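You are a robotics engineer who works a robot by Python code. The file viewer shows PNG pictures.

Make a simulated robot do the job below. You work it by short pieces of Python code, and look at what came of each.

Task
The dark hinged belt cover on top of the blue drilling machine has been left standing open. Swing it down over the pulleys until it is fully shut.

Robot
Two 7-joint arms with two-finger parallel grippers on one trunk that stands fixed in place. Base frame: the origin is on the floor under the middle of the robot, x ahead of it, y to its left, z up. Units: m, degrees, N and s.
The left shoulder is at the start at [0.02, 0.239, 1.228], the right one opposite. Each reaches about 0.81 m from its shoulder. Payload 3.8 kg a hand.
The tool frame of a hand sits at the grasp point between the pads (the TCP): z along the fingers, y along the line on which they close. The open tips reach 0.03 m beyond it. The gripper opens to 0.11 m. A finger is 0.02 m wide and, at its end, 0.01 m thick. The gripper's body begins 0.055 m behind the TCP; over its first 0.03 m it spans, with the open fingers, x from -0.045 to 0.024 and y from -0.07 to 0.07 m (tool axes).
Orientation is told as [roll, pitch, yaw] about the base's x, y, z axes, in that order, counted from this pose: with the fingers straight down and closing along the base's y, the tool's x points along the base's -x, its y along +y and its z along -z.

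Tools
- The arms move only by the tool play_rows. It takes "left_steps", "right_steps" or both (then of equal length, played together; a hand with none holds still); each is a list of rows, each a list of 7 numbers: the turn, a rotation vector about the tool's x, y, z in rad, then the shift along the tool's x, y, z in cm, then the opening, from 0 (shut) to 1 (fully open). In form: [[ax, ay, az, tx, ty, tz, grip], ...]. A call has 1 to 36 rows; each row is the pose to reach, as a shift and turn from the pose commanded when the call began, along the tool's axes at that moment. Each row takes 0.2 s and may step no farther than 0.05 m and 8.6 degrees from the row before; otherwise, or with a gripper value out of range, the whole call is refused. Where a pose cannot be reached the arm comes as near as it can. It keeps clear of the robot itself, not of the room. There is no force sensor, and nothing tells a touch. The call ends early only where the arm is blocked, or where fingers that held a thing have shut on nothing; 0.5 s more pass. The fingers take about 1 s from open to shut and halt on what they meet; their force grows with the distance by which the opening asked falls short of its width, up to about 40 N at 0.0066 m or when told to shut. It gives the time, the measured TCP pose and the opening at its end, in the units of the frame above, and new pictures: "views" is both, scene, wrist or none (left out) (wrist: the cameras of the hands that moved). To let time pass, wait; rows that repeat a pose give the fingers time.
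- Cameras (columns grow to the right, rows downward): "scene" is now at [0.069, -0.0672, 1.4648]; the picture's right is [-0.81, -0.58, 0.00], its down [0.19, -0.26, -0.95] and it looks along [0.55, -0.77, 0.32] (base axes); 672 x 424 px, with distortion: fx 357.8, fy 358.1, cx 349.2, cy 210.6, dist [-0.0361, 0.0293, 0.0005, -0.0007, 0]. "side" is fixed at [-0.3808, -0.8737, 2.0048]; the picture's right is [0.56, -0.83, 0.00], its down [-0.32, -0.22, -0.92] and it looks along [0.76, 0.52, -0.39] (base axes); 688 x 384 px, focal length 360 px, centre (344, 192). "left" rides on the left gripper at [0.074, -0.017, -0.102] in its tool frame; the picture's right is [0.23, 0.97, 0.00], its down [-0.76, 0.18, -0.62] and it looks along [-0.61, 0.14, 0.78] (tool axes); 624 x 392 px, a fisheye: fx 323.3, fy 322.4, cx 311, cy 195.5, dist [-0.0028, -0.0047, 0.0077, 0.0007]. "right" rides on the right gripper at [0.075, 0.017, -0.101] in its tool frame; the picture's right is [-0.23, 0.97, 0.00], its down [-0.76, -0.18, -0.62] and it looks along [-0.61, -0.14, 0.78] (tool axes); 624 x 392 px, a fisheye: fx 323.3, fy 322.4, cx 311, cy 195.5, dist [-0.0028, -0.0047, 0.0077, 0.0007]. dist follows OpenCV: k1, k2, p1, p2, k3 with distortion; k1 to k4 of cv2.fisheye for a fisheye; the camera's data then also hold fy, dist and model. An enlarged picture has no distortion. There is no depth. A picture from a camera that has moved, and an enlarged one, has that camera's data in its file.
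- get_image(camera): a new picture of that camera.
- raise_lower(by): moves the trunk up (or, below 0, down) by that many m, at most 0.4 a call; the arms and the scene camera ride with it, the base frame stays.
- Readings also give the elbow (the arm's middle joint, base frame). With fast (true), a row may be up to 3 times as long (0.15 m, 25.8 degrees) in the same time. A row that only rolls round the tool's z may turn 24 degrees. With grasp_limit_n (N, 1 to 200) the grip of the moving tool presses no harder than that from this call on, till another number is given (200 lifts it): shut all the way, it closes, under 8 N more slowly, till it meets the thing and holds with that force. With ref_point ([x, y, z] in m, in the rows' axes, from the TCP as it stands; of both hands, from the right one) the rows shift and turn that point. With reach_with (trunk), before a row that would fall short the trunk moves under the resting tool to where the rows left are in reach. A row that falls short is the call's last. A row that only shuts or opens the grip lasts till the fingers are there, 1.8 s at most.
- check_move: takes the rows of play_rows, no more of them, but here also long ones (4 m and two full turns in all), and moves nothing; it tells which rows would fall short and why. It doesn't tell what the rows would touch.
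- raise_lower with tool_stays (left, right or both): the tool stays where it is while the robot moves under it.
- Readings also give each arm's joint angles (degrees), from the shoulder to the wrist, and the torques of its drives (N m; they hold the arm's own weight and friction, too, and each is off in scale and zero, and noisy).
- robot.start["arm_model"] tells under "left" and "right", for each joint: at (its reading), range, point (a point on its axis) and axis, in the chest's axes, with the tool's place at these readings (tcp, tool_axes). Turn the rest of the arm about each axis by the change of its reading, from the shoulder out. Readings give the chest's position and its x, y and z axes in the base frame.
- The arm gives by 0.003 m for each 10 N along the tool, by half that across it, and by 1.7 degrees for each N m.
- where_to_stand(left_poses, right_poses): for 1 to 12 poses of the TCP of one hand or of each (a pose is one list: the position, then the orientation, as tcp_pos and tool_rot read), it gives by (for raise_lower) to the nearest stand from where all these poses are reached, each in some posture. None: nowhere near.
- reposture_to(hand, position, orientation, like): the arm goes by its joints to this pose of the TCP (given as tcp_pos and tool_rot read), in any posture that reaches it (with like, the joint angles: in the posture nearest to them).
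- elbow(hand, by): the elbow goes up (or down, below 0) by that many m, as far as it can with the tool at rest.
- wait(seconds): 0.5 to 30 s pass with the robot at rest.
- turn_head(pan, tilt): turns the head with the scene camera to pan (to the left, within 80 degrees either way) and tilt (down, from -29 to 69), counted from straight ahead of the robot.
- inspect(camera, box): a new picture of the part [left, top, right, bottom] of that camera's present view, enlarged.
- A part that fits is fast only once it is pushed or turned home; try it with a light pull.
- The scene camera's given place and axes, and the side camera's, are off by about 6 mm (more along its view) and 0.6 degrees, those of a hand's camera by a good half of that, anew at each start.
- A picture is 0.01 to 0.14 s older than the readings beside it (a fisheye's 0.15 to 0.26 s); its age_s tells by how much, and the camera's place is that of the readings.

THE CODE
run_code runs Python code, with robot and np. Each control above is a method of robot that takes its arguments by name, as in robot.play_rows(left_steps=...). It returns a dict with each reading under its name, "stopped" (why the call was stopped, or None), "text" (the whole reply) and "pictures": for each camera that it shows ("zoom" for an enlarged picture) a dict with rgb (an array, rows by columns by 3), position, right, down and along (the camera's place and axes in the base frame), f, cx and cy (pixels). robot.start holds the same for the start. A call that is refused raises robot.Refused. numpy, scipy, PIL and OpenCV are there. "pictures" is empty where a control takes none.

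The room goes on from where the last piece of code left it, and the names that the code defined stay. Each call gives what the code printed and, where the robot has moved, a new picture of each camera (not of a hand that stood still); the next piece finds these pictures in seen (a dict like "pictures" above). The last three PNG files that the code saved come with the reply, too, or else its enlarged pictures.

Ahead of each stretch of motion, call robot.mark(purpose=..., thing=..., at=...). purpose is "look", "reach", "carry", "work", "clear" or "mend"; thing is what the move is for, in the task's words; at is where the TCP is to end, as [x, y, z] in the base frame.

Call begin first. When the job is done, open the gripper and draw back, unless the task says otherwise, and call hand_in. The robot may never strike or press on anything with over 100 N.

Request:
begin()

```text
The code runs in /workdir/runs/start0.
time_s: 0.0
left_tcp_pos: [0.4659, 0.2387, 1.4484]
left_tool_rot: [-0.1, -0.3, 0.1]
left_grip_width: 0.11
left_joint angles: [148.1, 10.5, -146.7, 38.6, -27.7, 115.2, -167.4]
left_joint torques: [13.54, 0.15, 2.43, -4.12, 0.07, 0.05, -0.04]
left_elbow: [0.2117, 0.2829, 1.4863]
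right_tcp_pos: [0.1359, -0.5846, 1.3976]
right_tool_rot: [-0.1, -0.1, -0.1]
right_grip_width: 0.1102
right_joint angles: [136.4, 11.4, 58.8, 80.4, 45.3, 110.4, 66.6]
right_joint torques: [7.66, -5.77, -4.21, -3.74, 0.14, 0.07, 0.03]
right_elbow: [0.2265, -0.3288, 1.4636]
trunk travel left (down, up): [-0.325, 0.245]
chest position: [0.0006, 0.0004, 1.2272]
chest axes: [[1.0, 0.0, 0.0], [0.0, 1.0, 0.0], [0.0, 0.0, 1.0]]
head pan, tilt: [-54.5, -18.9]
at 0 s; pictures: scene, right, left, side
```

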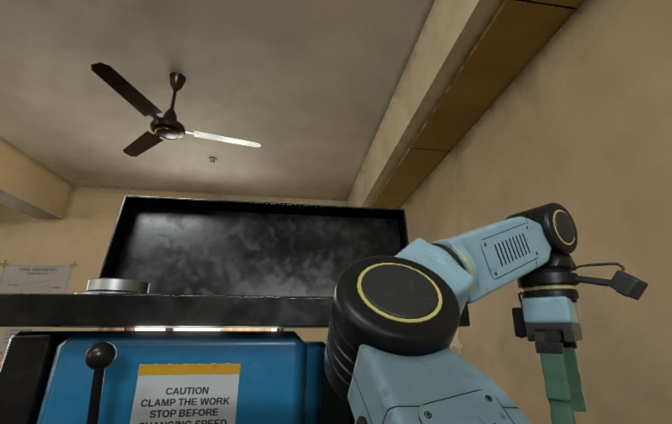

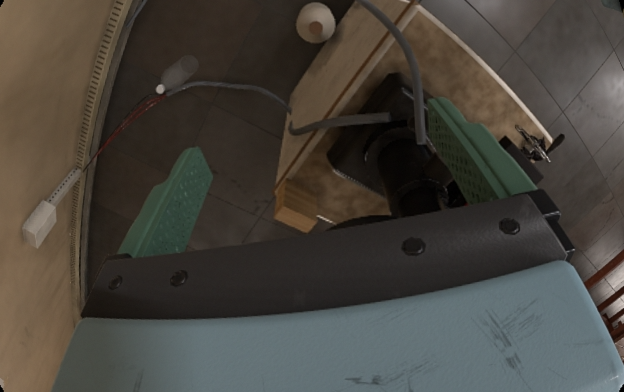

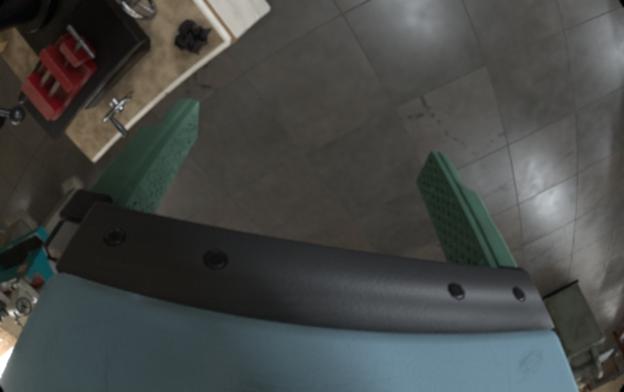

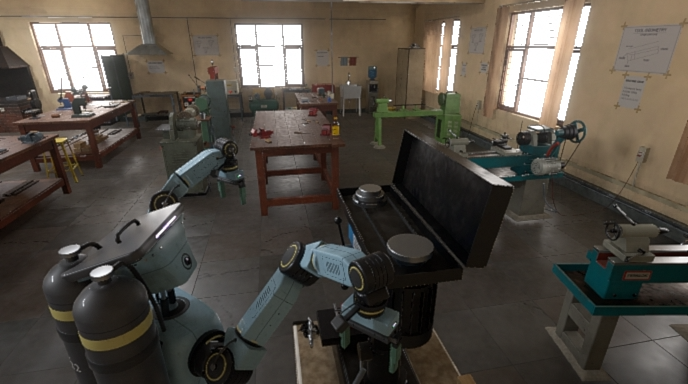

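```python
print(robot.start.keys())
print(robot.start['arm_model'])
for k,p in robot.start['pictures'].items():
    print(k,{a:b for a,b in p.items() if a!='rgb'})
z1=robot.inspect(camera='side',box=[320,110,540,310])
z2=robot.inspect(camera='scene',box=[0,170,250,370])
z3=robot.inspect(camera='scene',box=[280,170,500,370])
print(z1['text'])
for z in (z1,z2,z3):print({a:(b if a!='rgb' else b.shape) for a,b in z['pictures']['zoom'].items()})
```

```text
dict_keys(['stopped', 'text', 'time_s', 'left_tcp_pos', 'left_tool_rot', 'left_grip_width', 'left_joint angles', 'left_joint torques', 'left_elbow', 'right_tcp_pos', 'right_tool_rot', 'right_grip_width', 'right_joint angles', 'right_joint torques', 'right_elbow', 'trunk travel left (down, up)', 'chest position', 'chest axes', 'head pan, tilt', 'pictures', 'arm_model'])
{'left': {'at': [148.1, 10.5, -146.68, 38.64, -27.67, 115.16, -167.44], 'range': [[-66.0, 170.0], [-23.0, 147.0], [-147.0, 147.0], [2.0, 144.0], [-164.0, 164.0], [-115.0, 115.0], [-172.0, 172.0]], 'point': [[0.02, 0.1698, 0.0], [0.02, 0.2388, 0.0], [0.0702, 0.2564, 0.0807], [0.21, 0.2816, 0.2586], [0.286, 0.2788, 0.3231], [0.4645, 0.2394, 0.41], [0.4647, 0.2393, 0.355]], 'axis': [[0.0, -1.0, 0.0], [-0.849, 0.0, 0.5284], [-0.5195, -0.1822, -0.8348], [0.386, 0.8216, -0.4195], [-0.8818, 0.195, -0.4294], [0.216, 0.9764, -0.0001], [-0.0045, 0.0011, 1.0]], 'slides': [False, False, False, False, False, False, False], 'tcp': [0.4653, 0.2392, 0.22], 'tool_axes': [[-1.0, -0.0015, -0.0045], [-0.0015, 1.0, -0.0011], [0.0045, -0.0011, -1.0]]}, 'right': {'at': [136.36, 11.4, 58.79, 80.38, 45.25, 110.44, 66.62], 'range': [[-66.0, 170.0], [-23.0, 147.0], [-147.0, 147.0], [2.0, 144.0], [-164.0, 164.0], [-115.0, 115.0], [-172.0, 172.0]], 'point': [[0.02, -0.1698, 0.0], [0.02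, -0.2388, 0.0], [0.0854, -0.2579, 0.0686], [0.2236, -0.3273, 0.2357], [0.2103, -0.4108, 0.2886], [0.1351, -0.5848, 0.3595], [0.1351, -0.5849, 0.3045]], 'axis': [[0.0, -1.0, 0.0], [0.7237, 0.0, -0.6901], [0.6765, -0.1977, 0.7094], [0.5483, -0.5079, -0.6644], [-0.3717, -0.8597, 0.3505], [0.9181, -0.3964, 0.0011], [0.0005, -0.0017, -1.0]], 'slides': [False, False, False, False, False, False, False], 'tcp': [0.1352, -0.5851, 0.1695], 'tool_axes': [[-1.0, -0.0004, -0.0005], [-0.0004, 1.0, -0.0017], [0.0005, -0.0017, -1.0]]}}
scene {'position': array([ 0.069 , -0.0672,  1.4648]), 'right': array([-0.8137, -0.5813,  0.    ]), 'down': array([ 0.1883, -0.2636, -0.9461]), 'along': array([ 0.55  , -0.7698,  0.324 ]), 'f': 357.8, 'cx': 349.2, 'cy': 210.6, 'fy': 358.1, 'dist': array([-0.0361,  0.0293,  0.0005, -0.0007,  0.    ]), 'model': 'radial', 'age_s': 0.042}
right {'position': array([ 0.0614, -0.568 ,  1.498 ]), 'right': array([ 2.261e-01,  9.741e-01, -4.000e-04]), 'down': array([ 0.7617, -0.1766,  0.6235]), 'along': array([ 0.6072, -0.1412, -0.7818]), 'f': 323.3, 'cx': 311.0, 'cy': 195.5, 'fy': 322.4, 'dist': array([-0.0028, -0.0047,  0.0077,  0.0007]), 'model': 'fisheye', 'age_s': 0.228}
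left {'position': array([0.3906, 0.2226, 1.5486]), 'right': array([-0.2288,  0.9734, -0.0026]), 'down': array([0.7581, 0.1799, 0.6268]), 'along': array([ 0.6106,  0.1414, -0.7792]), 'f': 323.3, 'cx': 311.0, 'cy': 195.5, 'fy': 322.4, 'dist': array([-0.0028, -0.0047,  0.0077,  0.0007]), 'model': 'fisheye', 'age_s': 0.206}
side {'position': array([-0.3808, -0.8737,  2.0048]), 'right': array([ 0.56  , -0.8285,  0.    ]), 'down': array([-0.3197, -0.2161, -0.9225]), 'along': array([ 0.7643,  0.5166, -0.3859]), 'f': 360.5, 'cx': 344.0, 'cy': 192.0, 'age_s': 0.033}
1.92 times; it has an f, cx and cy of its own
{'position': array([-0.3808, -0.8737,  2.0048]), 'right': array([ 0.56  , -0.8285,  0.    ]), 'down': array([-0.3197, -0.2161, -0.9225]), 'along': array([ 0.7643,  0.5166, -0.3859]), 'f': 692.1, 'cx': 178.9, 'cy': 157.4, 'age_s': 0.033, 'rgb': (384, 688, 3)}
{'position': array([ 0.069 , -0.0672,  1.4648]), 'right': array([-0.8137, -0.5813,  0.    ]), 'down': array([ 0.1883, -0.2636, -0.9461]), 'along': array([ 0.55  , -0.7698,  0.324 ]), 'f': 749.0, 'cx': 740.3, 'cy': 85.7, 'age_s': 0.042, 'rgb': (422, 672, 3)}
{'position': array([ 0.069 , -0.0672,  1.4648]), 'right': array([-0.8137, -0.5813,  0.    ]), 'down': array([ 0.1883, -0.2636, -0.9461]), 'along': array([ 0.55  , -0.7698,  0.324 ]), 'f': 749.7, 'cx': 249.2, 'cy': 85.5, 'age_s': 0.042, 'rgb': (422, 672, 3)}
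at 0 s; pictures: 002_zoom.png, 003_zoom.png, 004_zoom.png
```

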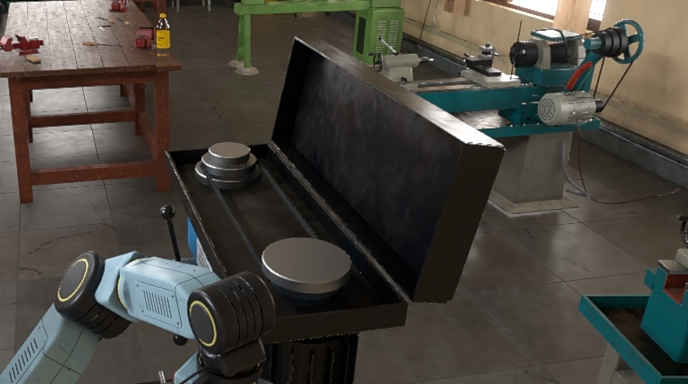

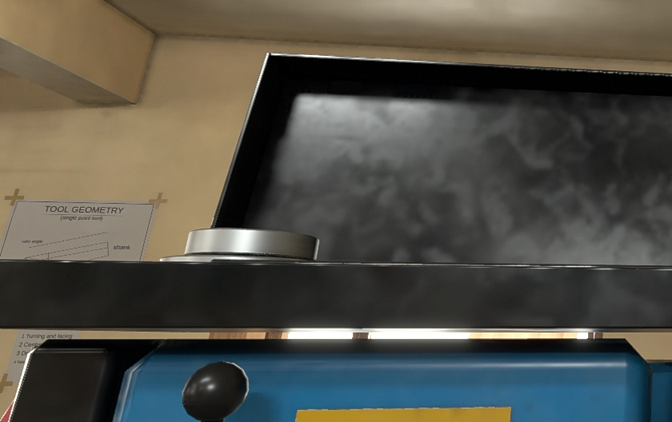

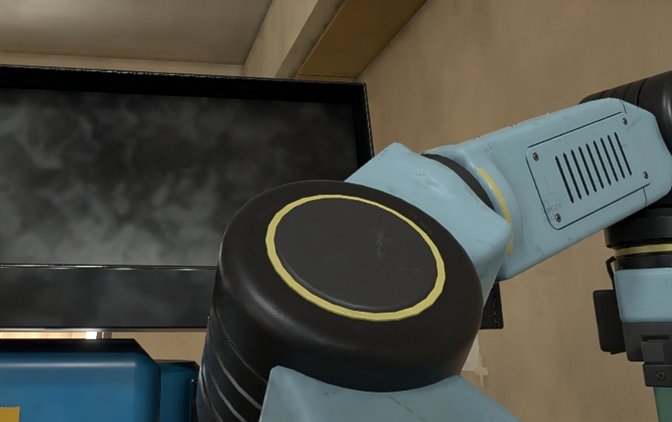

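```python
from PIL import Image
import cv2
def zoom(cam,box,name,gain=1.0,gamma=1.0):
    z=robot.inspect(camera=cam,box=box)['pictures']['zoom']
    im=np.clip((z['rgb']/255.*gain)**gamma,0,1)
    Image.fromarray((im*255).astype('uint8')).resize((z['rgb'].shape[1]*2,z['rgb'].shape[0]*2),Image.LANCZOS).save(name)
    return z
za=zoom('side',[430,160,560,290],'a.png',1.0,0.55)
zb=zoom('side',[320,115,450,215],'b.png',1.0,0.55)
zc=zoom('scene',[0,170,500,370],'c.png',1.0,0.6)
```

```text
at 0 s; pictures: a.png, b.png, c.png
```

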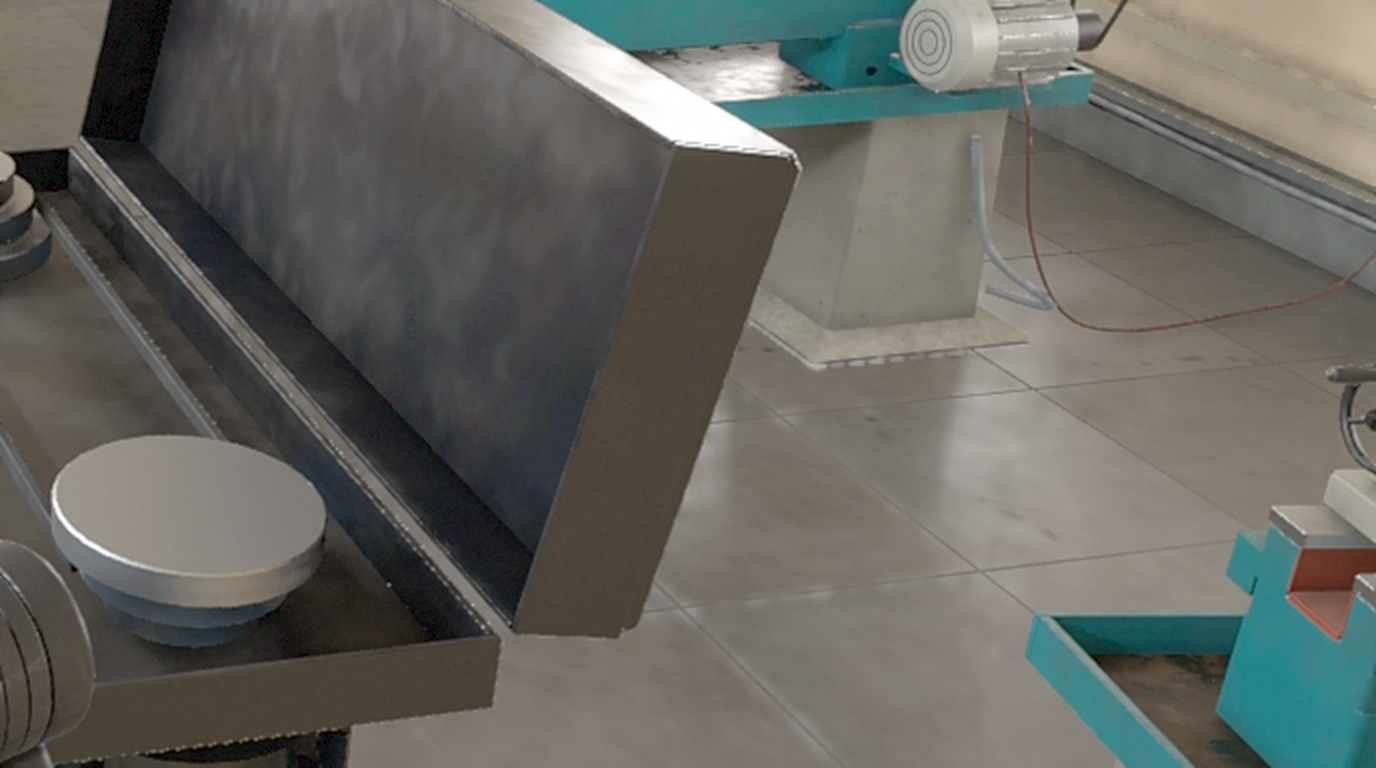

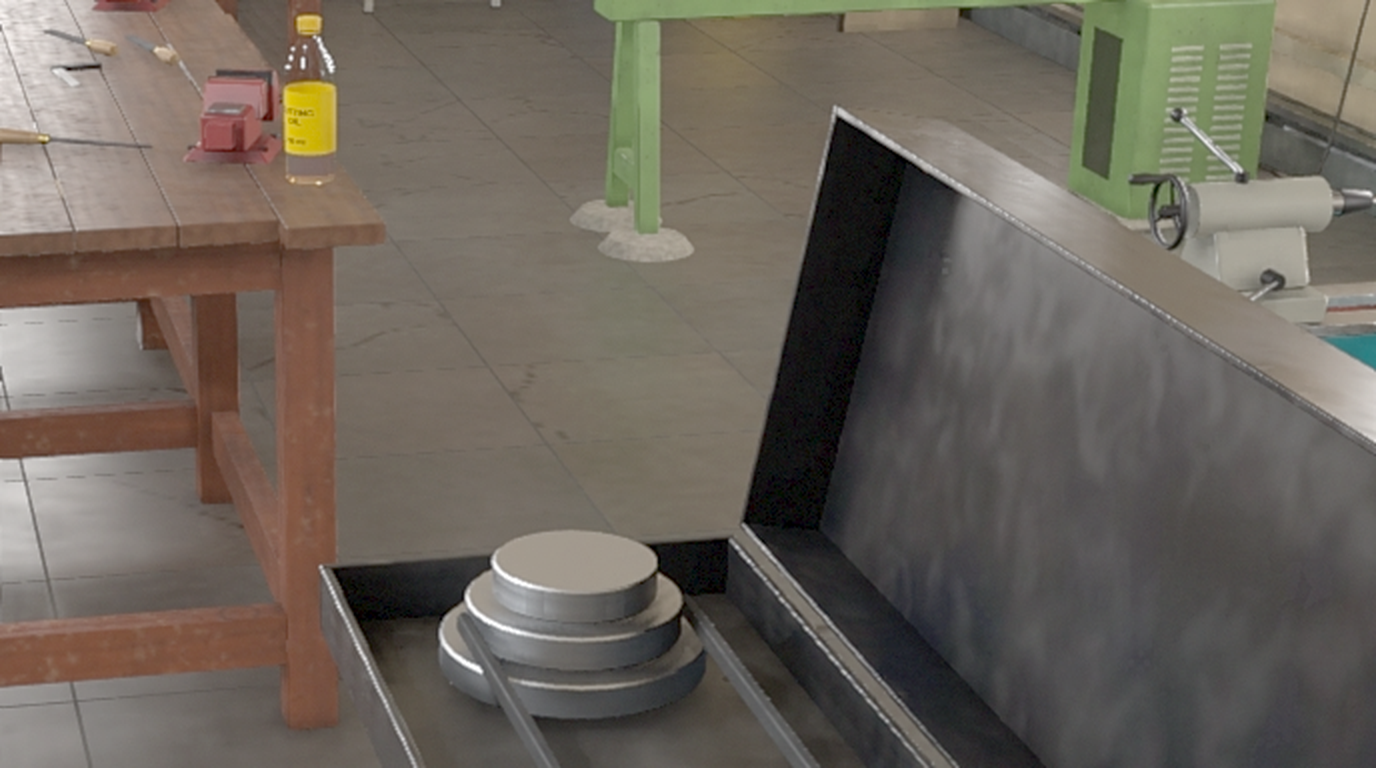

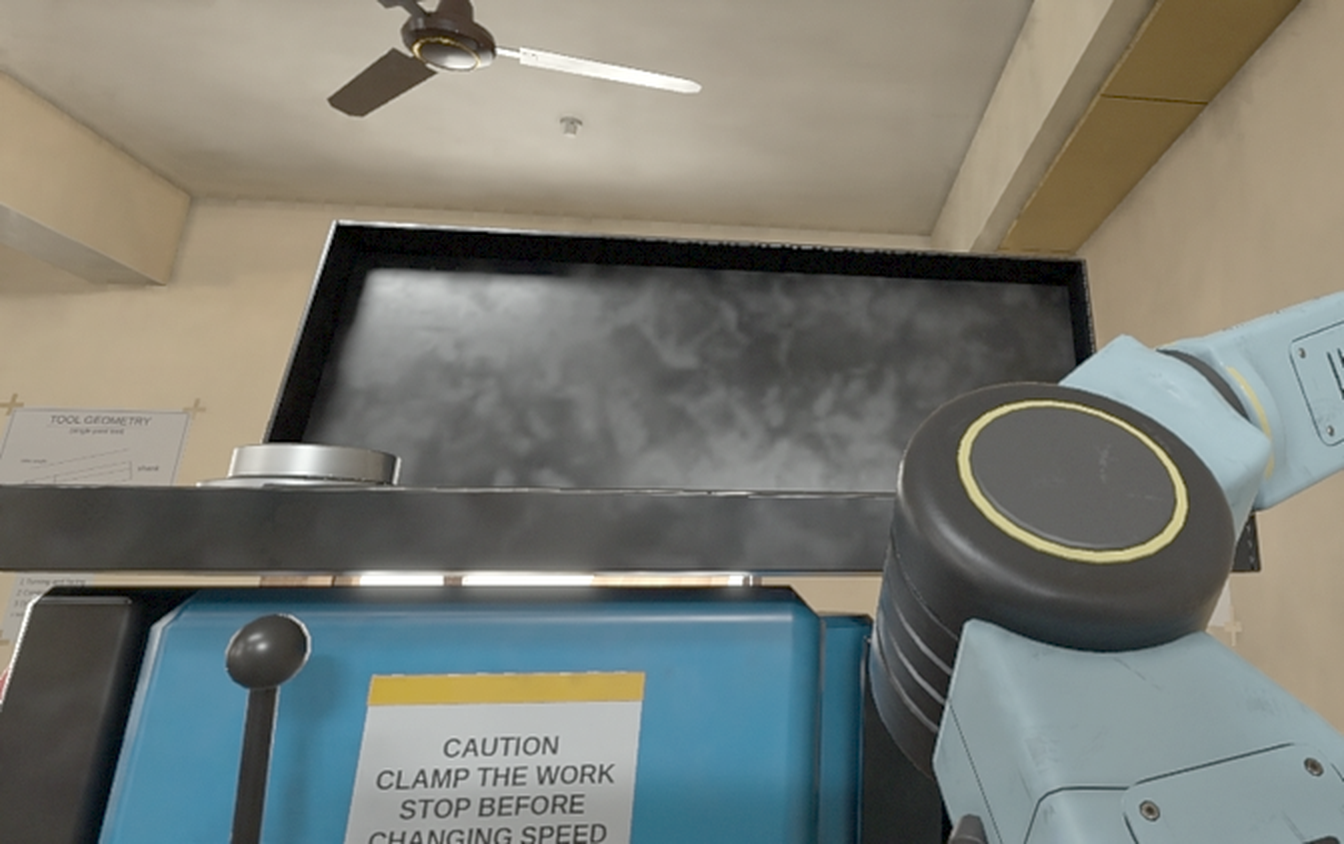

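```python
def ray(p,u,v):
    d=p['along']+p['right']*(u-p['cx'])/p['f']+p['down']*(v-p['cy'])/p.get('fy',p['f'])
    return np.array(p['position']),d/np.linalg.norm(d)
def tri(rs):
    A=np.zeros((3,3));b=np.zeros(3)
    for o,d in rs:
        M=np.eye(3)-np.outer(d,d);A+=M;b+=M@o
    x=np.linalg.solve(A,b)
    return x,[np.linalg.norm(np.cross(x-o,d)) for o,d in rs]
def r2(p,u,v): return ray(p,(u+.5)/2-.5,(v+.5)/2-.5)
np.set_printoptions(precision=4,suppress=True)
A_=tri([r2(zb,836,106),r2(zc,333,220)]);print(A_)
B_=tri([r2(za,673,145),r2(zc,1085,260)]);print(B_)
def proj(p,X):
    X=np.atleast_2d(X)-p['position']
    x=X@p['right'];y=X@p['down'];z=X@p['along']
    fy=p.get('fy',p['f'])
    if p.get('model')=='fisheye':
        r=np.hypot(x,y);th=np.arctan2(r,z);k=p['dist']
        td=th*(1+k[0]*th**2+k[1]*th**4+k[2]*th**6+k[3]*th**8)
        return np.c_[p['cx']+p['f']*td*x/r,p['cy']+fy*td*y/r]
    a=x/z;b=y/z
    if p.get('model')=='radial':
        k=p['dist'];r=a*a+b*b;s=1+k[0]*r+k[1]*r*r
        a,b=a*s+2*k[2]*a*b+k[3]*(r+2*a*a),b*s+k[2]*(r+2*b*b)+2*k[3]*a*b
    return np.c_[p['cx']+p['f']*a,p['cy']+fy*b]
from scipy.optimize import least_squares
# frame: origin = hinge at near end; U along hinge to far end; V horizontal from hinge toward robot; Z up
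def model(q):
    O=q[:3];yaw,L,W,H,ang,T,g1,g2=q[3:]
    U=np.array([np.cos(yaw),np.sin(yaw),0]);V=np.array([-np.sin(yaw),np.cos(yaw),0]);Z=np.array([0,0,1.])
    e=np.cos(ang)*V+np.sin(ang)*Z;n=-np.sin(ang)*V+np.cos(ang)*Z
    return dict(cn_top=O+W*e,cf_top=O+W*e+L*U,cn_h=O,cf_h=O+L*U,cn_topback=O+W*e+H*n,cn_hback=O+H*n,
      tn_h=O+g1*V-g2*Z,tf_h=O+L*U+g1*V-g2*Z,tn_hb=O+g1*V-(g2+T)*Z,tf_f=O+L*U+(W+g1)*V-g2*Z,tn_f=O+(W+g1)*V-g2*Z,tn_fb=O+(W+g1)*V-(g2+T)*Z,tf_fb=O+L*U+(W+g1)*V-(g2+T)*Z)
obs=[(zb,'cf_top',836,106),(zc,'cf_top',333,220),(za,'cn_top',673,145),(zc,'cn_top',1085,260),(za,'cn_h',514,631),(za,'cf_h',80,137),(zb,'cf_h',742,523),
(za,'cn_topback',802,157),(za,'cn_hback',634,638),(za,'tn_h',500,637),(za,'tn_hb',494,706),(zb,'tf_h',732,538),(zb,'tf_f',320,567),(zc,'tn_fb',1261,572)]
lobs=[(zc,'tn_f','tf_f',0,484),(zc,'tn_f','tf_f',890,493),(zc,'tn_fb','tf_fb',100,572),(zc,'tn_fb','tf_fb',880,572)]
def res(q):
    m=model(q);r=[]
    for p,k,u,v in obs: r+=list(proj(p,m[k])[0]*2+.5-[u,v])
    for p,k1,k2,u,v in lobs:
        a=proj(p,m[k1])[0]*2+.5;b=proj(p,m[k2])[0]*2+.5;d=(b-a)/np.linalg.norm(b-a);w=np.array([u,v])-a
        r.append(d[0]*w[1]-d[1]*w[0])
    return np.array(r)
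s=least_squares(res,[.35,-.72,1.55,.7,.6,.22,.06,1.85,.035,.005,.003])
print(s.x,np.degrees(s.x[[3,7]]));print(res(s.x))
for k,v in model(s.x).items():print(k,v)
```

```text
(array([ 0.7974, -0.3366,  1.7167]), [np.float64(0.0008850134942656586), np.float64(0.0008850134942658273)])
(array([ 0.3982, -0.7338,  1.7191]), [np.float64(0.0005463906994493542), np.float64(0.0005463906994495262)])
[ 0.3778 -0.7086  1.5111  0.7879  0.5566  0.2092  0.0556  1.7345  0.0334
  0.0038  0.0048] [45.1441 99.3824]
[-0.6735 -1.698   4.5659 -0.0958 -1.0937  1.7686 -5.1398  1.7363 -0.6961
 -0.3429 -0.0666 -0.0305  0.1794  0.6074 -0.4442  1.9751  0.3873 -3.5422
  3.1315  4.7476 -1.3267  4.3994  2.3425 -4.7551 -4.9725 -2.9265 -2.6167
  0.474  -0.9339  3.8614 -3.1474 -0.7089]
cn_top [ 0.402  -0.7326  1.7175]
cf_top [ 0.7946 -0.338   1.7175]
cn_h [ 0.3778 -0.7086  1.5111]
cf_h [ 0.7704 -0.314   1.5111]
cn_topback [ 0.4409 -0.7713  1.7084]
cn_hback [ 0.4167 -0.7473  1.502 ]
tn_h [ 0.3752 -0.7059  1.5063]
tf_h [ 0.7678 -0.3113  1.5063]
tn_hb [ 0.3752 -0.7059  1.4729]
tf_f [ 0.6195 -0.1637  1.5063]
tn_f [ 0.2269 -0.5583  1.5063]
tn_fb [ 0.2269 -0.5583  1.4729]
tf_fb [ 0.6195 -0.1637  1.4729]
at 0 s; pictures: none, as the robot has not moved
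```

```python
q=s.x.copy()
O=q[:3].copy();yaw=q[3]
U=np.array([np.cos(yaw),np.sin(yaw),0]);V=np.array([-np.sin(yaw),np.cos(yaw),0]);Z=np.array([0,0,1.])
def mf(X): X=np.array(X)-O;return np.array([X@U,X@V,X@Z+O[2]])
def bf(u,v,z): return O+u*U+v*V+(z-O[2])*Z
def fray(p,u,v):
    a=(u-p['cx'])/p['f'];b=(v-p['cy'])/p['fy'];td=np.hypot(a,b);th=td;k=p['dist']
    for i in range(20): th=td/(1+k[0]*th**2+k[1]*th**4+k[2]*th**6+k[3]*th**8)
    d=p['along']*np.cos(th)+np.sin(th)*(p['right']*a+p['down']*b)/td
    return np.array(p['position']),d
pr=robot.start['pictures']['right']
for uv in [(140,10),(105,110),(92,200),(92,270)]:
    o,d=fray(pr,*uv);print('floor/wall',mf(o-d*o[2]/d[2]))
from scipy.spatial.transform import Rotation as R, Slerp
R0=np.diag([-1.,1,-1])
def rpy2R(r): return R.from_euler('xyz',r,degrees=True).as_matrix()@R0
def R2rpy(M): return R.from_matrix(M@R0.T).as_euler('xyz',degrees=True)
def handR(p,sg):
    p=np.radians(p);z=-np.cos(p)*V-np.sin(p)*Z;x=sg*U;return np.c_[x,np.cross(z,x),z]
for sg in (-1,1):
  for p in (30,35,40,45,50):
    M=handR(p,sg);up=-np.sin(np.radians(p))*V+np.cos(np.radians(p))*Z
    be=model(q)['cn_topback']+0.08*U
    tcp=be-up*0.045-M[:,2]*0.008
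    r=robot.where_to_stand(right_poses=[list(tcp)+list(R2rpy(M))])
    print(sg,p,tcp,R2rpy(M),np.linalg.norm(tcp-0.19*M[:,2]-[0.02,-0.239,1.472]),r['text'])
zd=zoom('scene',[490,260,660,424],'a.png',1,0.7)
ze=zoom('side',[330,280,430,384],'b.png',1,0.6)
zf=zoom('side',[200,140,270,210],'c.png',1,0.6)
```

```text
floor/wall [-0.784  -0.1581  0.    ]
floor/wall [-0.8148 -0.7792  0.    ]
floor/wall [-0.8038 -1.5525  0.    ]
floor/wall [-0.7588 -2.5229  0.    ]
-1 30 [ 0.4765 -0.6939  1.6734] [-60.       0.      45.1441] 0.5640412584053236 by: 0.2
-1 35 [ 0.4744 -0.6918  1.6761] [-55.       0.      45.1441] 0.577990819100627 by: None
-1 40 [ 0.4725 -0.6899  1.6791] [-50.      -0.      45.1441] 0.5930063150847902 by: None
-1 45 [ 0.4708 -0.6882  1.6822] [-45.       0.      45.1441] 0.6088990322310662 by: None
-1 50 [ 0.4693 -0.6867  1.6856] [-40.       0.      45.1441] 0.6254859213945184 by: None
1 30 [ 0.4765 -0.6939  1.6734] [  60.        0.     -134.8559] 0.5640412584053236 by: 0.2
1 35 [ 0.4744 -0.6918  1.6761] [  55.        0.     -134.8559] 0.577990819100627 by: None
1 40 [ 0.4725 -0.6899  1.6791] [  50.        0.     -134.8559] 0.5930063150847902 by: None
1 45 [ 0.4708 -0.6882  1.6822] [  45.        0.     -134.8559] 0.6088990322310662 by: None
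1 50 [ 0.4693 -0.6867  1.6856] [  40.        0.     -134.8559] 0.6254859213945184 by: None
at 0 s; pictures: scene, side, a.png, b.png, c.png
```

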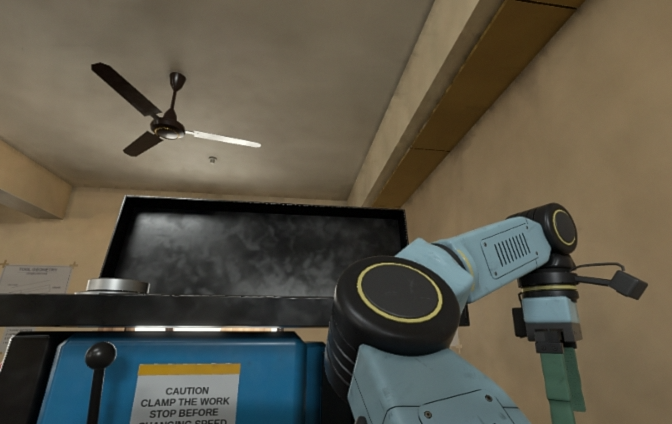

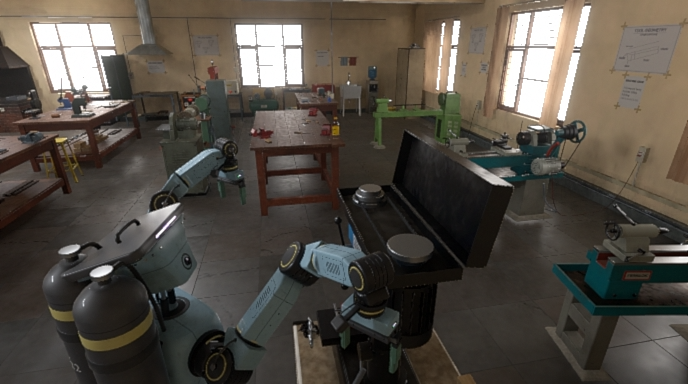

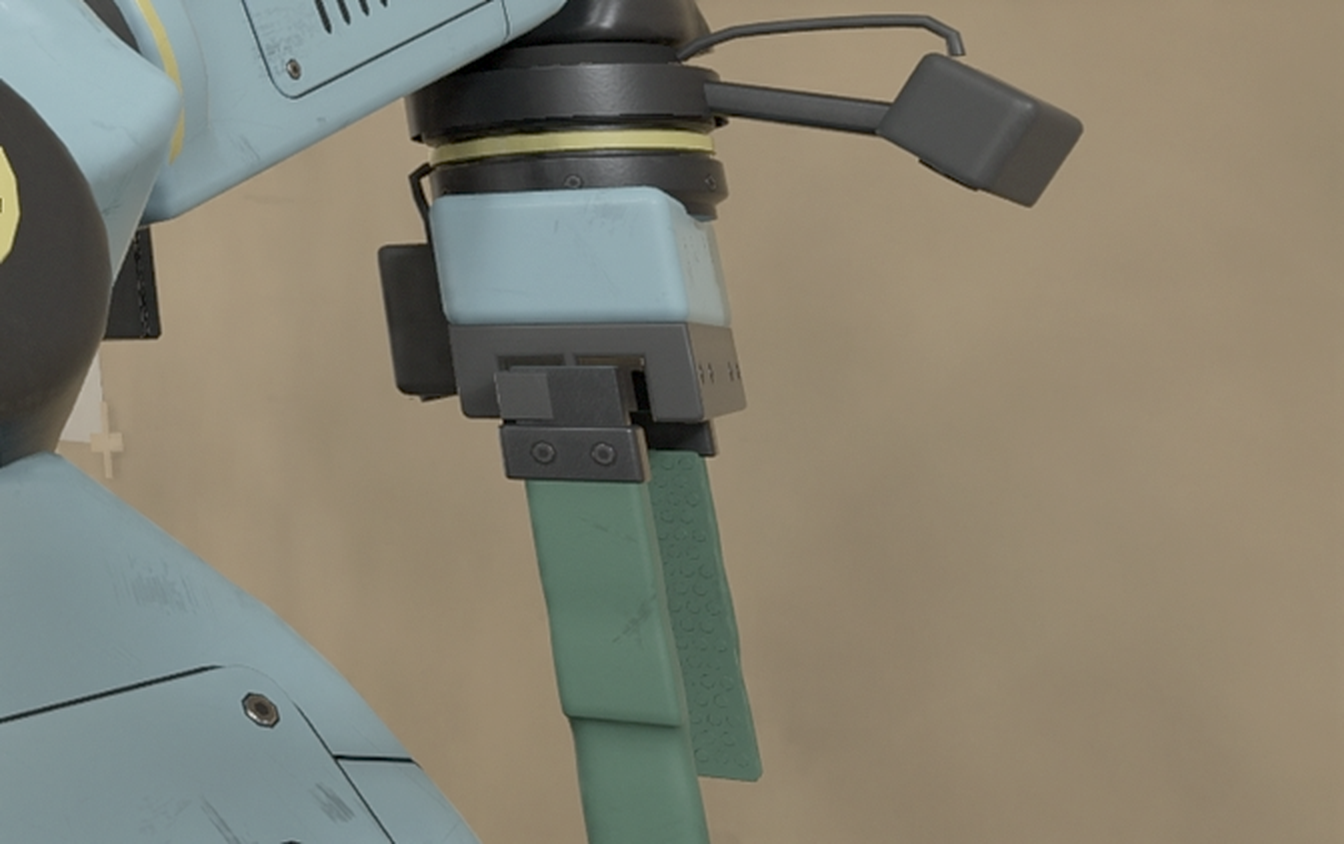

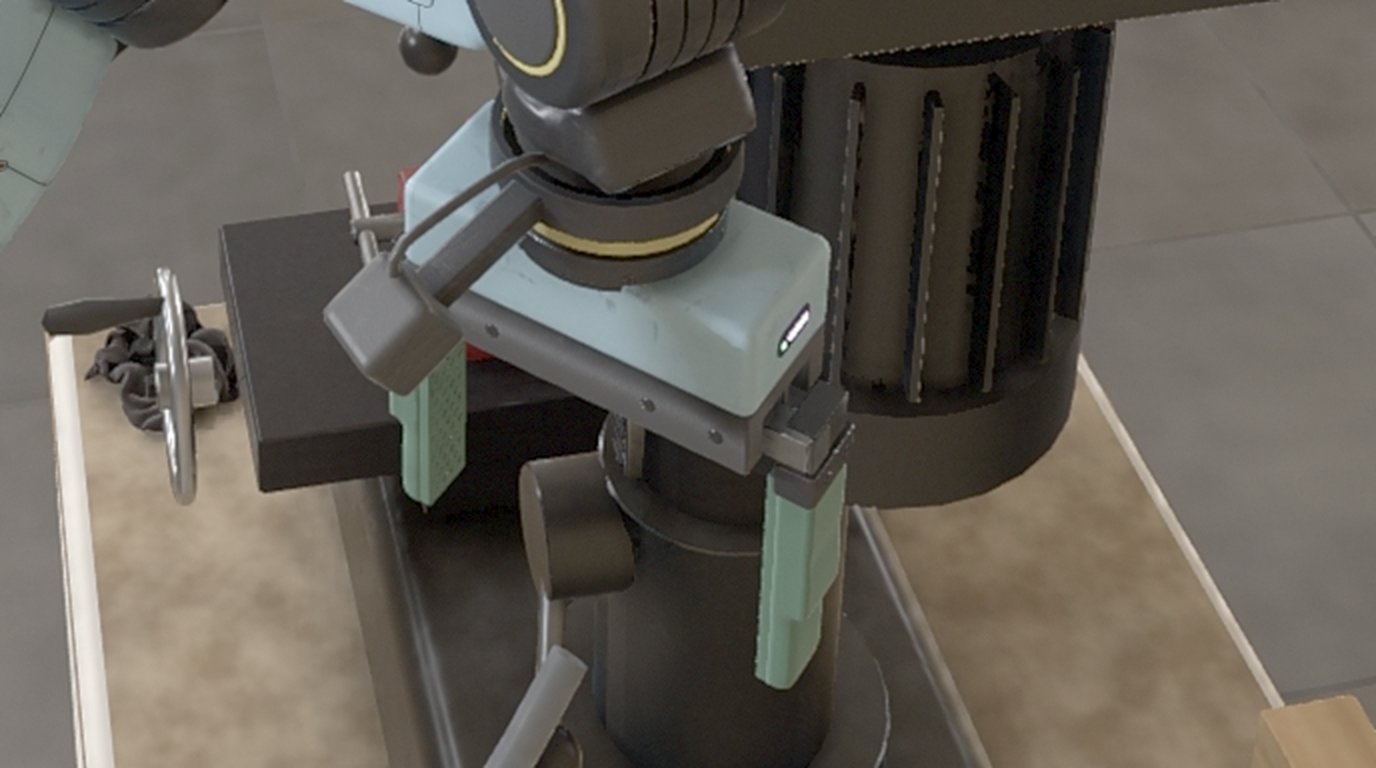

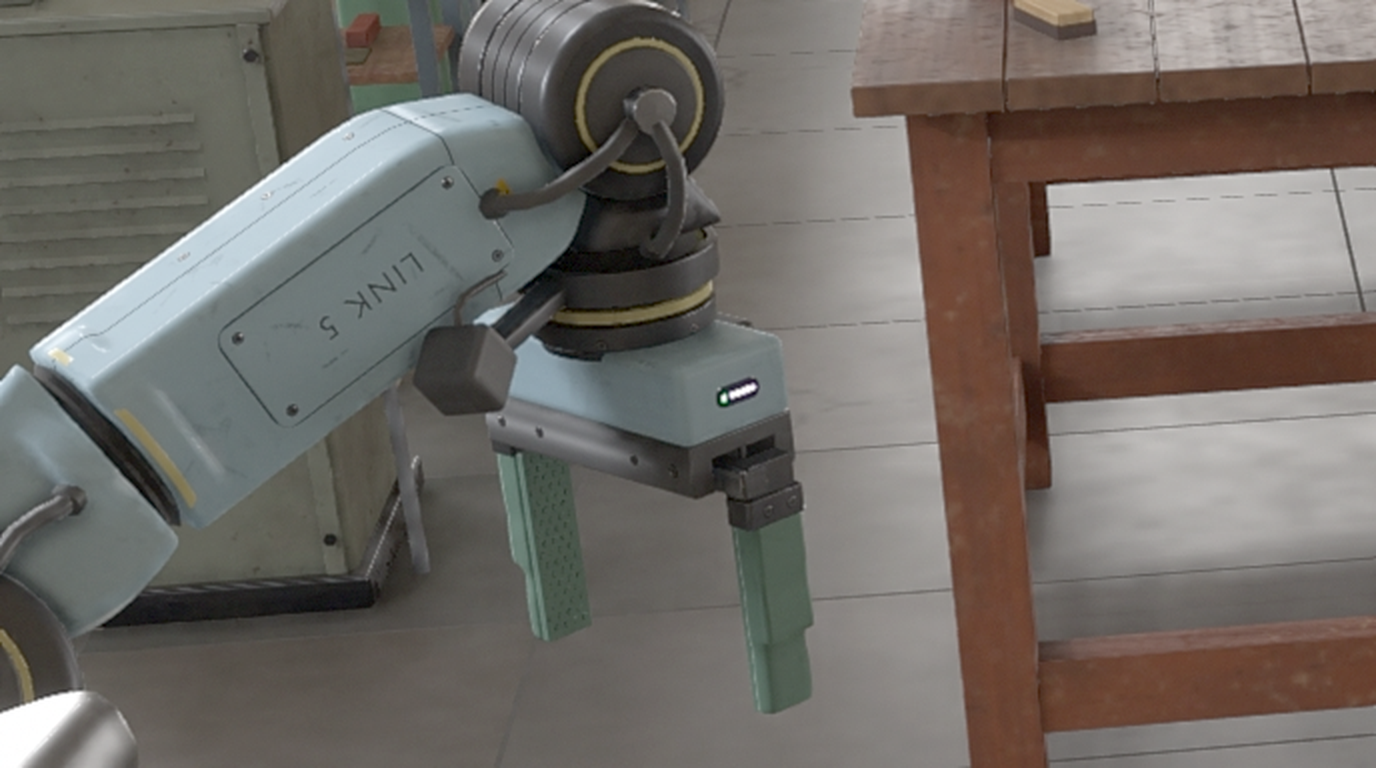

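```python
am=robot.start['arm_model']['right']
at=np.array(am['at']);rng=np.array(am['range']);P=np.array(am['point']);AX=np.array(am['axis']);AX/=np.linalg.norm(AX,axis=1)[:,None]
def fk(j,chest):
    M=np.eye(3);t=np.zeros(3);pts=[]
    for i in range(7):
        pts.append(M@P[i]+t+chest)
        Ri=R.from_rotvec(AX[i]*np.radians(j[i]-at[i])).as_matrix()
        t=t+M@(P[i]-Ri@P[i]);M=M@Ri
    return M@np.array(am['tcp'])+t+chest,M@np.array(am['tool_axes']).T,np.array(pts)
def ik(pos,Rm,j0,chest):
    def f(j):
        p,M,_=fk(j,chest)
        return np.r_[(p-pos)*1000,R.from_matrix(M@Rm.T).as_rotvec()*200,(j-j0)*0.01]
    s=least_squares(f,np.clip(j0,rng[:,0]+1.1,rng[:,1]-1.1),bounds=(rng[:,0]+1,rng[:,1]-1))
    return s.x,np.linalg.norm(s.fun[:6])
chest=np.array([0.0006,0.0004,1.2272+0.24])
j=np.array(robot.start['right_joint angles'])
p0=np.array(robot.start['right_tcp_pos'])+[0,0,.24];M0=rpy2R(robot.start['right_tool_rot'])
M1=handR(35,-1);p1=bf(0.06,0.06,1.77)
sl=Slerp([0,1],R.from_matrix([M0,M1]))
for t in np.linspace(0,1,8):
    j,e=ik(p0+(p1-p0)*t,sl(t).as_matrix(),j,chest);print(round(t,2),j.round(0),round(e,2),mf(fk(j,chest)[2][3]))
for p in (30,35,38,40,42,45):
    M=handR(p,-1);up=-np.sin(np.radians(p))*V+np.cos(np.radians(p))*Z
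    be=model(q)['cn_topback']+0.06*U
    tcp=be-up*0.047-M[:,2]*0.012
    j,e=ik(tcp,M,j,chest);print(p,j.round(0),round(e,2),mf(fk(j,chest)[2][3]),'rim in tool',M.T@(model(q)['cn_top']+0.06*U-tcp),'back',M.T@(be-tcp))
```

```text
0.0 [136.  11.  59.  80.  45. 111.  67.] 0.0 [0.1619 0.3783 1.7032]
0.14 [137.   8.  60.  78.  51. 108.  67.] 0.0 [0.1763 0.3889 1.7068]
0.29 [137.   5.  61.  76.  56. 104.  67.] 0.0 [0.1881 0.3981 1.7092]
0.43 [137.   3.  62.  75.  61.  99.  66.] 0.0 [0.1973 0.4054 1.7105]
0.57 [137.   2.  64.  73.  67.  94.  64.] 0.0 [0.2042 0.4107 1.711 ]
0.71 [137.   1.  65.  71.  72.  89.  61.] 0.0 [0.2087 0.4137 1.7108]
0.86 [137.   0.  67.  68.  77.  83.  58.] 0.0 [0.2104 0.4142 1.7102]
1.0 [137.   1.  69.  66.  83.  77.  54.] 0.0 [0.2089 0.4119 1.7094]
30 [126.  10.  78.  61.  95.  60.  51.] 0.0 [0.1988 0.3489 1.6553] rim in tool [-0.     -0.0274 -0.0401] back [-0.    -0.047  0.012]
35 [127.  12.  76.  55.  90.  66.  57.] 0.0 [0.1836 0.3437 1.6575] rim in tool [ 0.     -0.0229 -0.0382] back [-0.    -0.047  0.012]
38 [128.  14.  75.  50.  88.  69.  60.] 0.0 [0.1722 0.3402 1.6589] rim in tool [ 0.     -0.0204 -0.0368] back [-0.    -0.047  0.012]
40 [128.  16.  75.  47.  87.  71.  63.] 0.0 [0.1633 0.3377 1.6597] rim in tool [ 0.     -0.0187 -0.0359] back [ 0.    -0.047  0.012]
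42 [129.  18.  74.  42.  85.  74.  65.] 0.0 [0.153  0.3351 1.6604] rim in tool [-0.     -0.017  -0.0349] back [-0.    -0.047  0.012]
45 [130.  21.  73.  35.  83.  77.  70.] 0.0 [0.1336 0.3307 1.6609] rim in tool [-0.     -0.0146 -0.0332] back [-0.    -0.047  0.012]
at 0 s; pictures: none, as the robot has not moved
```

```python
robot.mark(purpose='reach',thing='belt cover',at=[0.136,-0.585,1.638])
r=robot.raise_lower(by=0.24);print(r['text'])
robot.mark(purpose='look',thing='belt cover',at=[0.136,-0.585,1.638])
r=robot.turn_head(pan=-52,tilt=10);print(r['text'])
```

```text
time_s: 3.3
left_tcp_pos: [0.466, 0.2404, 1.6877]
left_tool_rot: [-0.1, -0.3, 0.1]
left_grip_width: 0.11
left_joint angles: [148.1, 10.6, -146.5, 38.8, -27.8, 115.1, -167.4]
left_joint torques: [12.71, -0.42, 1.79, -4.41, 0.02, 0.1, 0.04]
left_elbow: [0.2082, 0.2803, 1.7289]
right_tcp_pos: [0.1349, -0.586, 1.6358]
right_tool_rot: [-0.1, -0.1, -0.1]
right_grip_width: 0.1102
right_joint angles: [136.3, 11.4, 58.9, 80.6, 45.2, 110.3, 66.5]
right_joint torques: [8.16, -5.37, -4.79, -3.85, 0.09, 0.13, 0.06]
right_elbow: [0.2253, -0.329, 1.7046]
trunk travel left (down, up): [-0.565, 0.005]
chest position: [0.0013, -0.0002, 1.467]
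chest axes: [[1.0, 0.0, -0.0001], [0.0, 1.0, 0.0001], [0.0001, -0.0001, 1.0]]
head pan, tilt: [-54.5, -18.9]
time_s: 4.7
left_tcp_pos: [0.4657, 0.2404, 1.688]
left_tool_rot: [-0.1, -0.3, 0.1]
left_grip_width: 0.11
left_joint angles: [148.0, 10.6, -146.5, 38.7, -27.8, 115.1, -167.4]
left_joint torques: [13.2, -0.02, 1.98, -4.16, 0.06, 0.13, 0.07]
left_elbow: [0.2082, 0.2803, 1.7289]
right_tcp_pos: [0.1352, -0.5869, 1.6376]
right_tool_rot: [-0.1, -0.1, -0.1]
right_grip_width: 0.1102
right_joint angles: [136.3, 11.4, 58.8, 80.5, 45.2, 110.3, 66.6]
right_joint torques: [7.85, -5.83, -4.37, -3.79, 0.1, 0.05, 0.01]
right_elbow: [0.2253, -0.329, 1.7046]
trunk travel left (down, up): [-0.565, 0.005]
chest position: [0.0012, -0.0001, 1.4671]
chest axes: [[1.0, 0.0, 0.0], [0.0, 1.0, 0.0], [0.0, 0.0, 1.0]]
head pan, tilt: [-52.0, 10.0]
at 5 s; pictures: scene, right, left, side
```

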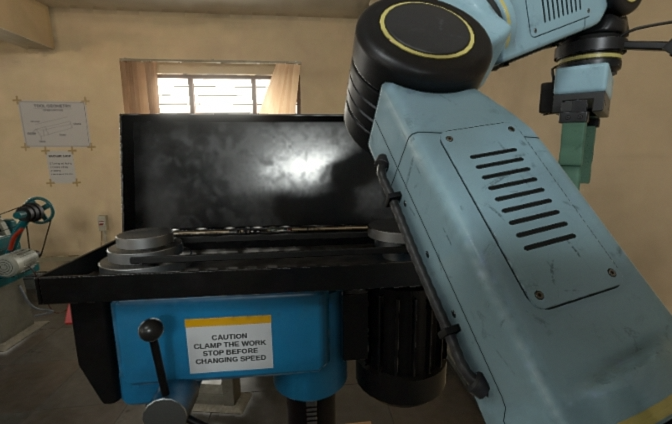

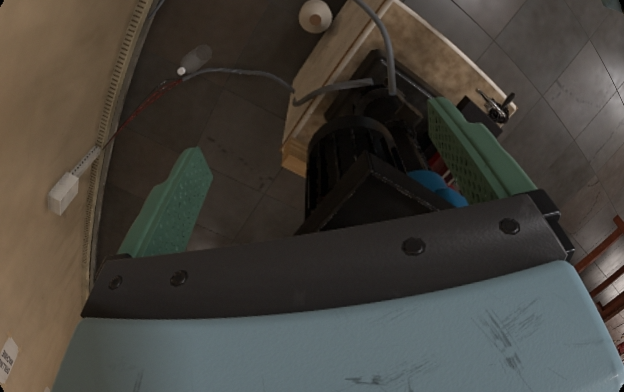

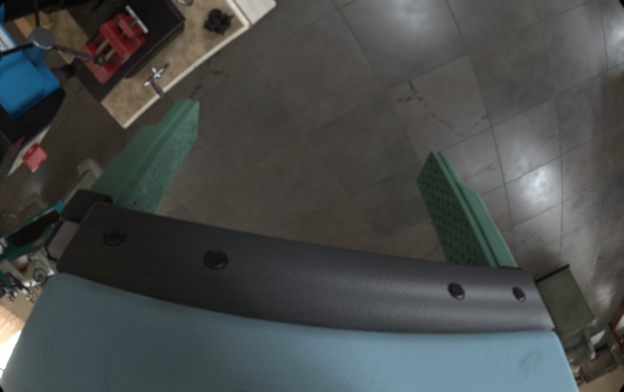

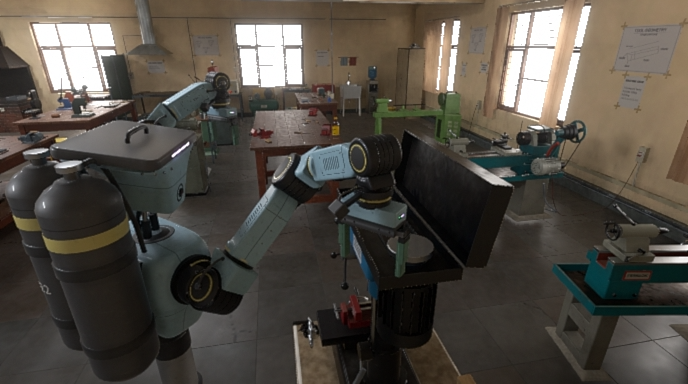

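```python
def edges(q,ang=None):
    q=q.copy()
    if ang is not None:q[7]=np.radians(ang)
    m=model(q);LU=m['cf_h']-m['cn_h'];E=[]
    c=[m['cn_h'],m['cn_top'],m['cn_topback'],m['cn_hback']];t=[m['tn_h'],m['tn_f'],m['tn_fb'],m['tn_hb']]
    for b,col in ((c,(255,60,60)),(t,(60,255,60))):
        for i in range(4):
            E+=[(b[i],b[(i+1)%4],col),(b[i]+LU,b[(i+1)%4]+LU,col),(b[i],b[i]+LU,col)]
    return E
def overlay(p,name,ang=None,gamma=0.55,draw=True):
    im=(np.clip(p['rgb']/255.,0,1)**gamma*255).astype('uint8');im=cv2.resize(im,None,fx=2,fy=2,interpolation=cv2.INTER_CUBIC)
    if draw:
      for a,b,col in edges(q,ang):
        X=a+np.linspace(0,1,40)[:,None]*(b-a);X=X[(X-p['position'])@p['along']>0.0]
        if len(X)<2: continue
        for uv in proj(p,X)*2+.5:
            if np.abs(uv).max()<5000: cv2.circle(im,tuple(int(round(x)) for x in uv),1,col,-1)
    Image.fromarray(im).save(name)
overlay(seen['scene'],'a.png');overlay(seen['right'],'b.png')
sc2=seen['scene'];rt2=seen['right']
cur=r
def rows_from(poses,p0,M0):
    return [list(R.from_matrix(M0.T@M).as_rotvec())+list(M0.T@(p-p0)*100)+[float(g)] for p,M,g in poses]
def cover_pts(th,u):
    qq=q.copy();qq[7]=np.radians(th);m=model(qq);return m['cn_top']+u*U,m['cn_topback']+u*U
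UH=0.06
def pose_back(th,p,g,clear,depth):
    M=handR(p,-1);rim,be=cover_pts(th,UH)
    return be-M@np.array([0,-g/2+clear,depth]),M,g/0.11
p0=np.array(cur['right_tcp_pos']);M0=rpy2R(cur['right_tool_rot'])
A=pose_back(99.4,40,0.07,0.010,0.008)
pre=(A[0]-A[1][:,2]*0.09,A[1],A[2])
keys=[pre,A,pose_back(85,44,0.066,0,0.008),pose_back(65,44,0.066,0,0.008),pose_back(45,38,0.066,0,0.004),pose_back(25,27,0.066,0,0.0),pose_back(5,15,0.066,0,0.0)]
print(robot.check_move(right_steps=rows_from(keys,p0,M0))['text'])
j=np.array(cur['right_joint angles'])
for p,M,g in keys:
    j,e=ik(p,M,j,chest);print(mf(p),j.round(0),round(e,2),mf(fk(j,chest)[2][3]))
```

```text
right hand would fall short: row 7 (row 7: joint 4 at its end (1 is at the shoulder); short by 0.014 m and 2.0 degrees; the last pose is in reach with the trunk moved by -0.05 m; with reach_with the robot looks for a place from which the rows are in reach)
[0.06   0.0021 1.7522] [138.  13.  76.  44.  75.  76.  66.] 0.0 [0.1527 0.3742 1.7025]
[ 0.06   -0.0669  1.6944] [132.  24.  79.  29.  77.  71.  73.] 0.0 [0.1162 0.3285 1.662 ]
[ 0.06   -0.0085  1.7061] [135.  12.  79.  49.  76.  76.  63.] 0.0 [0.166  0.3649 1.6892]
[0.06   0.0667 1.706 ] [137.  -2.  77.  73.  75.  76.  51.] 0.0 [0.2212 0.4187 1.7073]
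[0.06   0.1321 1.6748] [137. -15.  76. 100.  81.  70.  36.] 0.0 [0.2723 0.4732 1.7037]
[0.06   0.1811 1.6205] [124. -22.  66. 126. 103.  75.  16.] 0.0 [0.3257 0.4749 1.6489]
[0.06   0.2121 1.5528] [112. -22.  67. 143. 124.  82.   4.] 16.4 [0.3475 0.4529 1.5961]
at 5 s; pictures: scene, side, a.png, b.png
```

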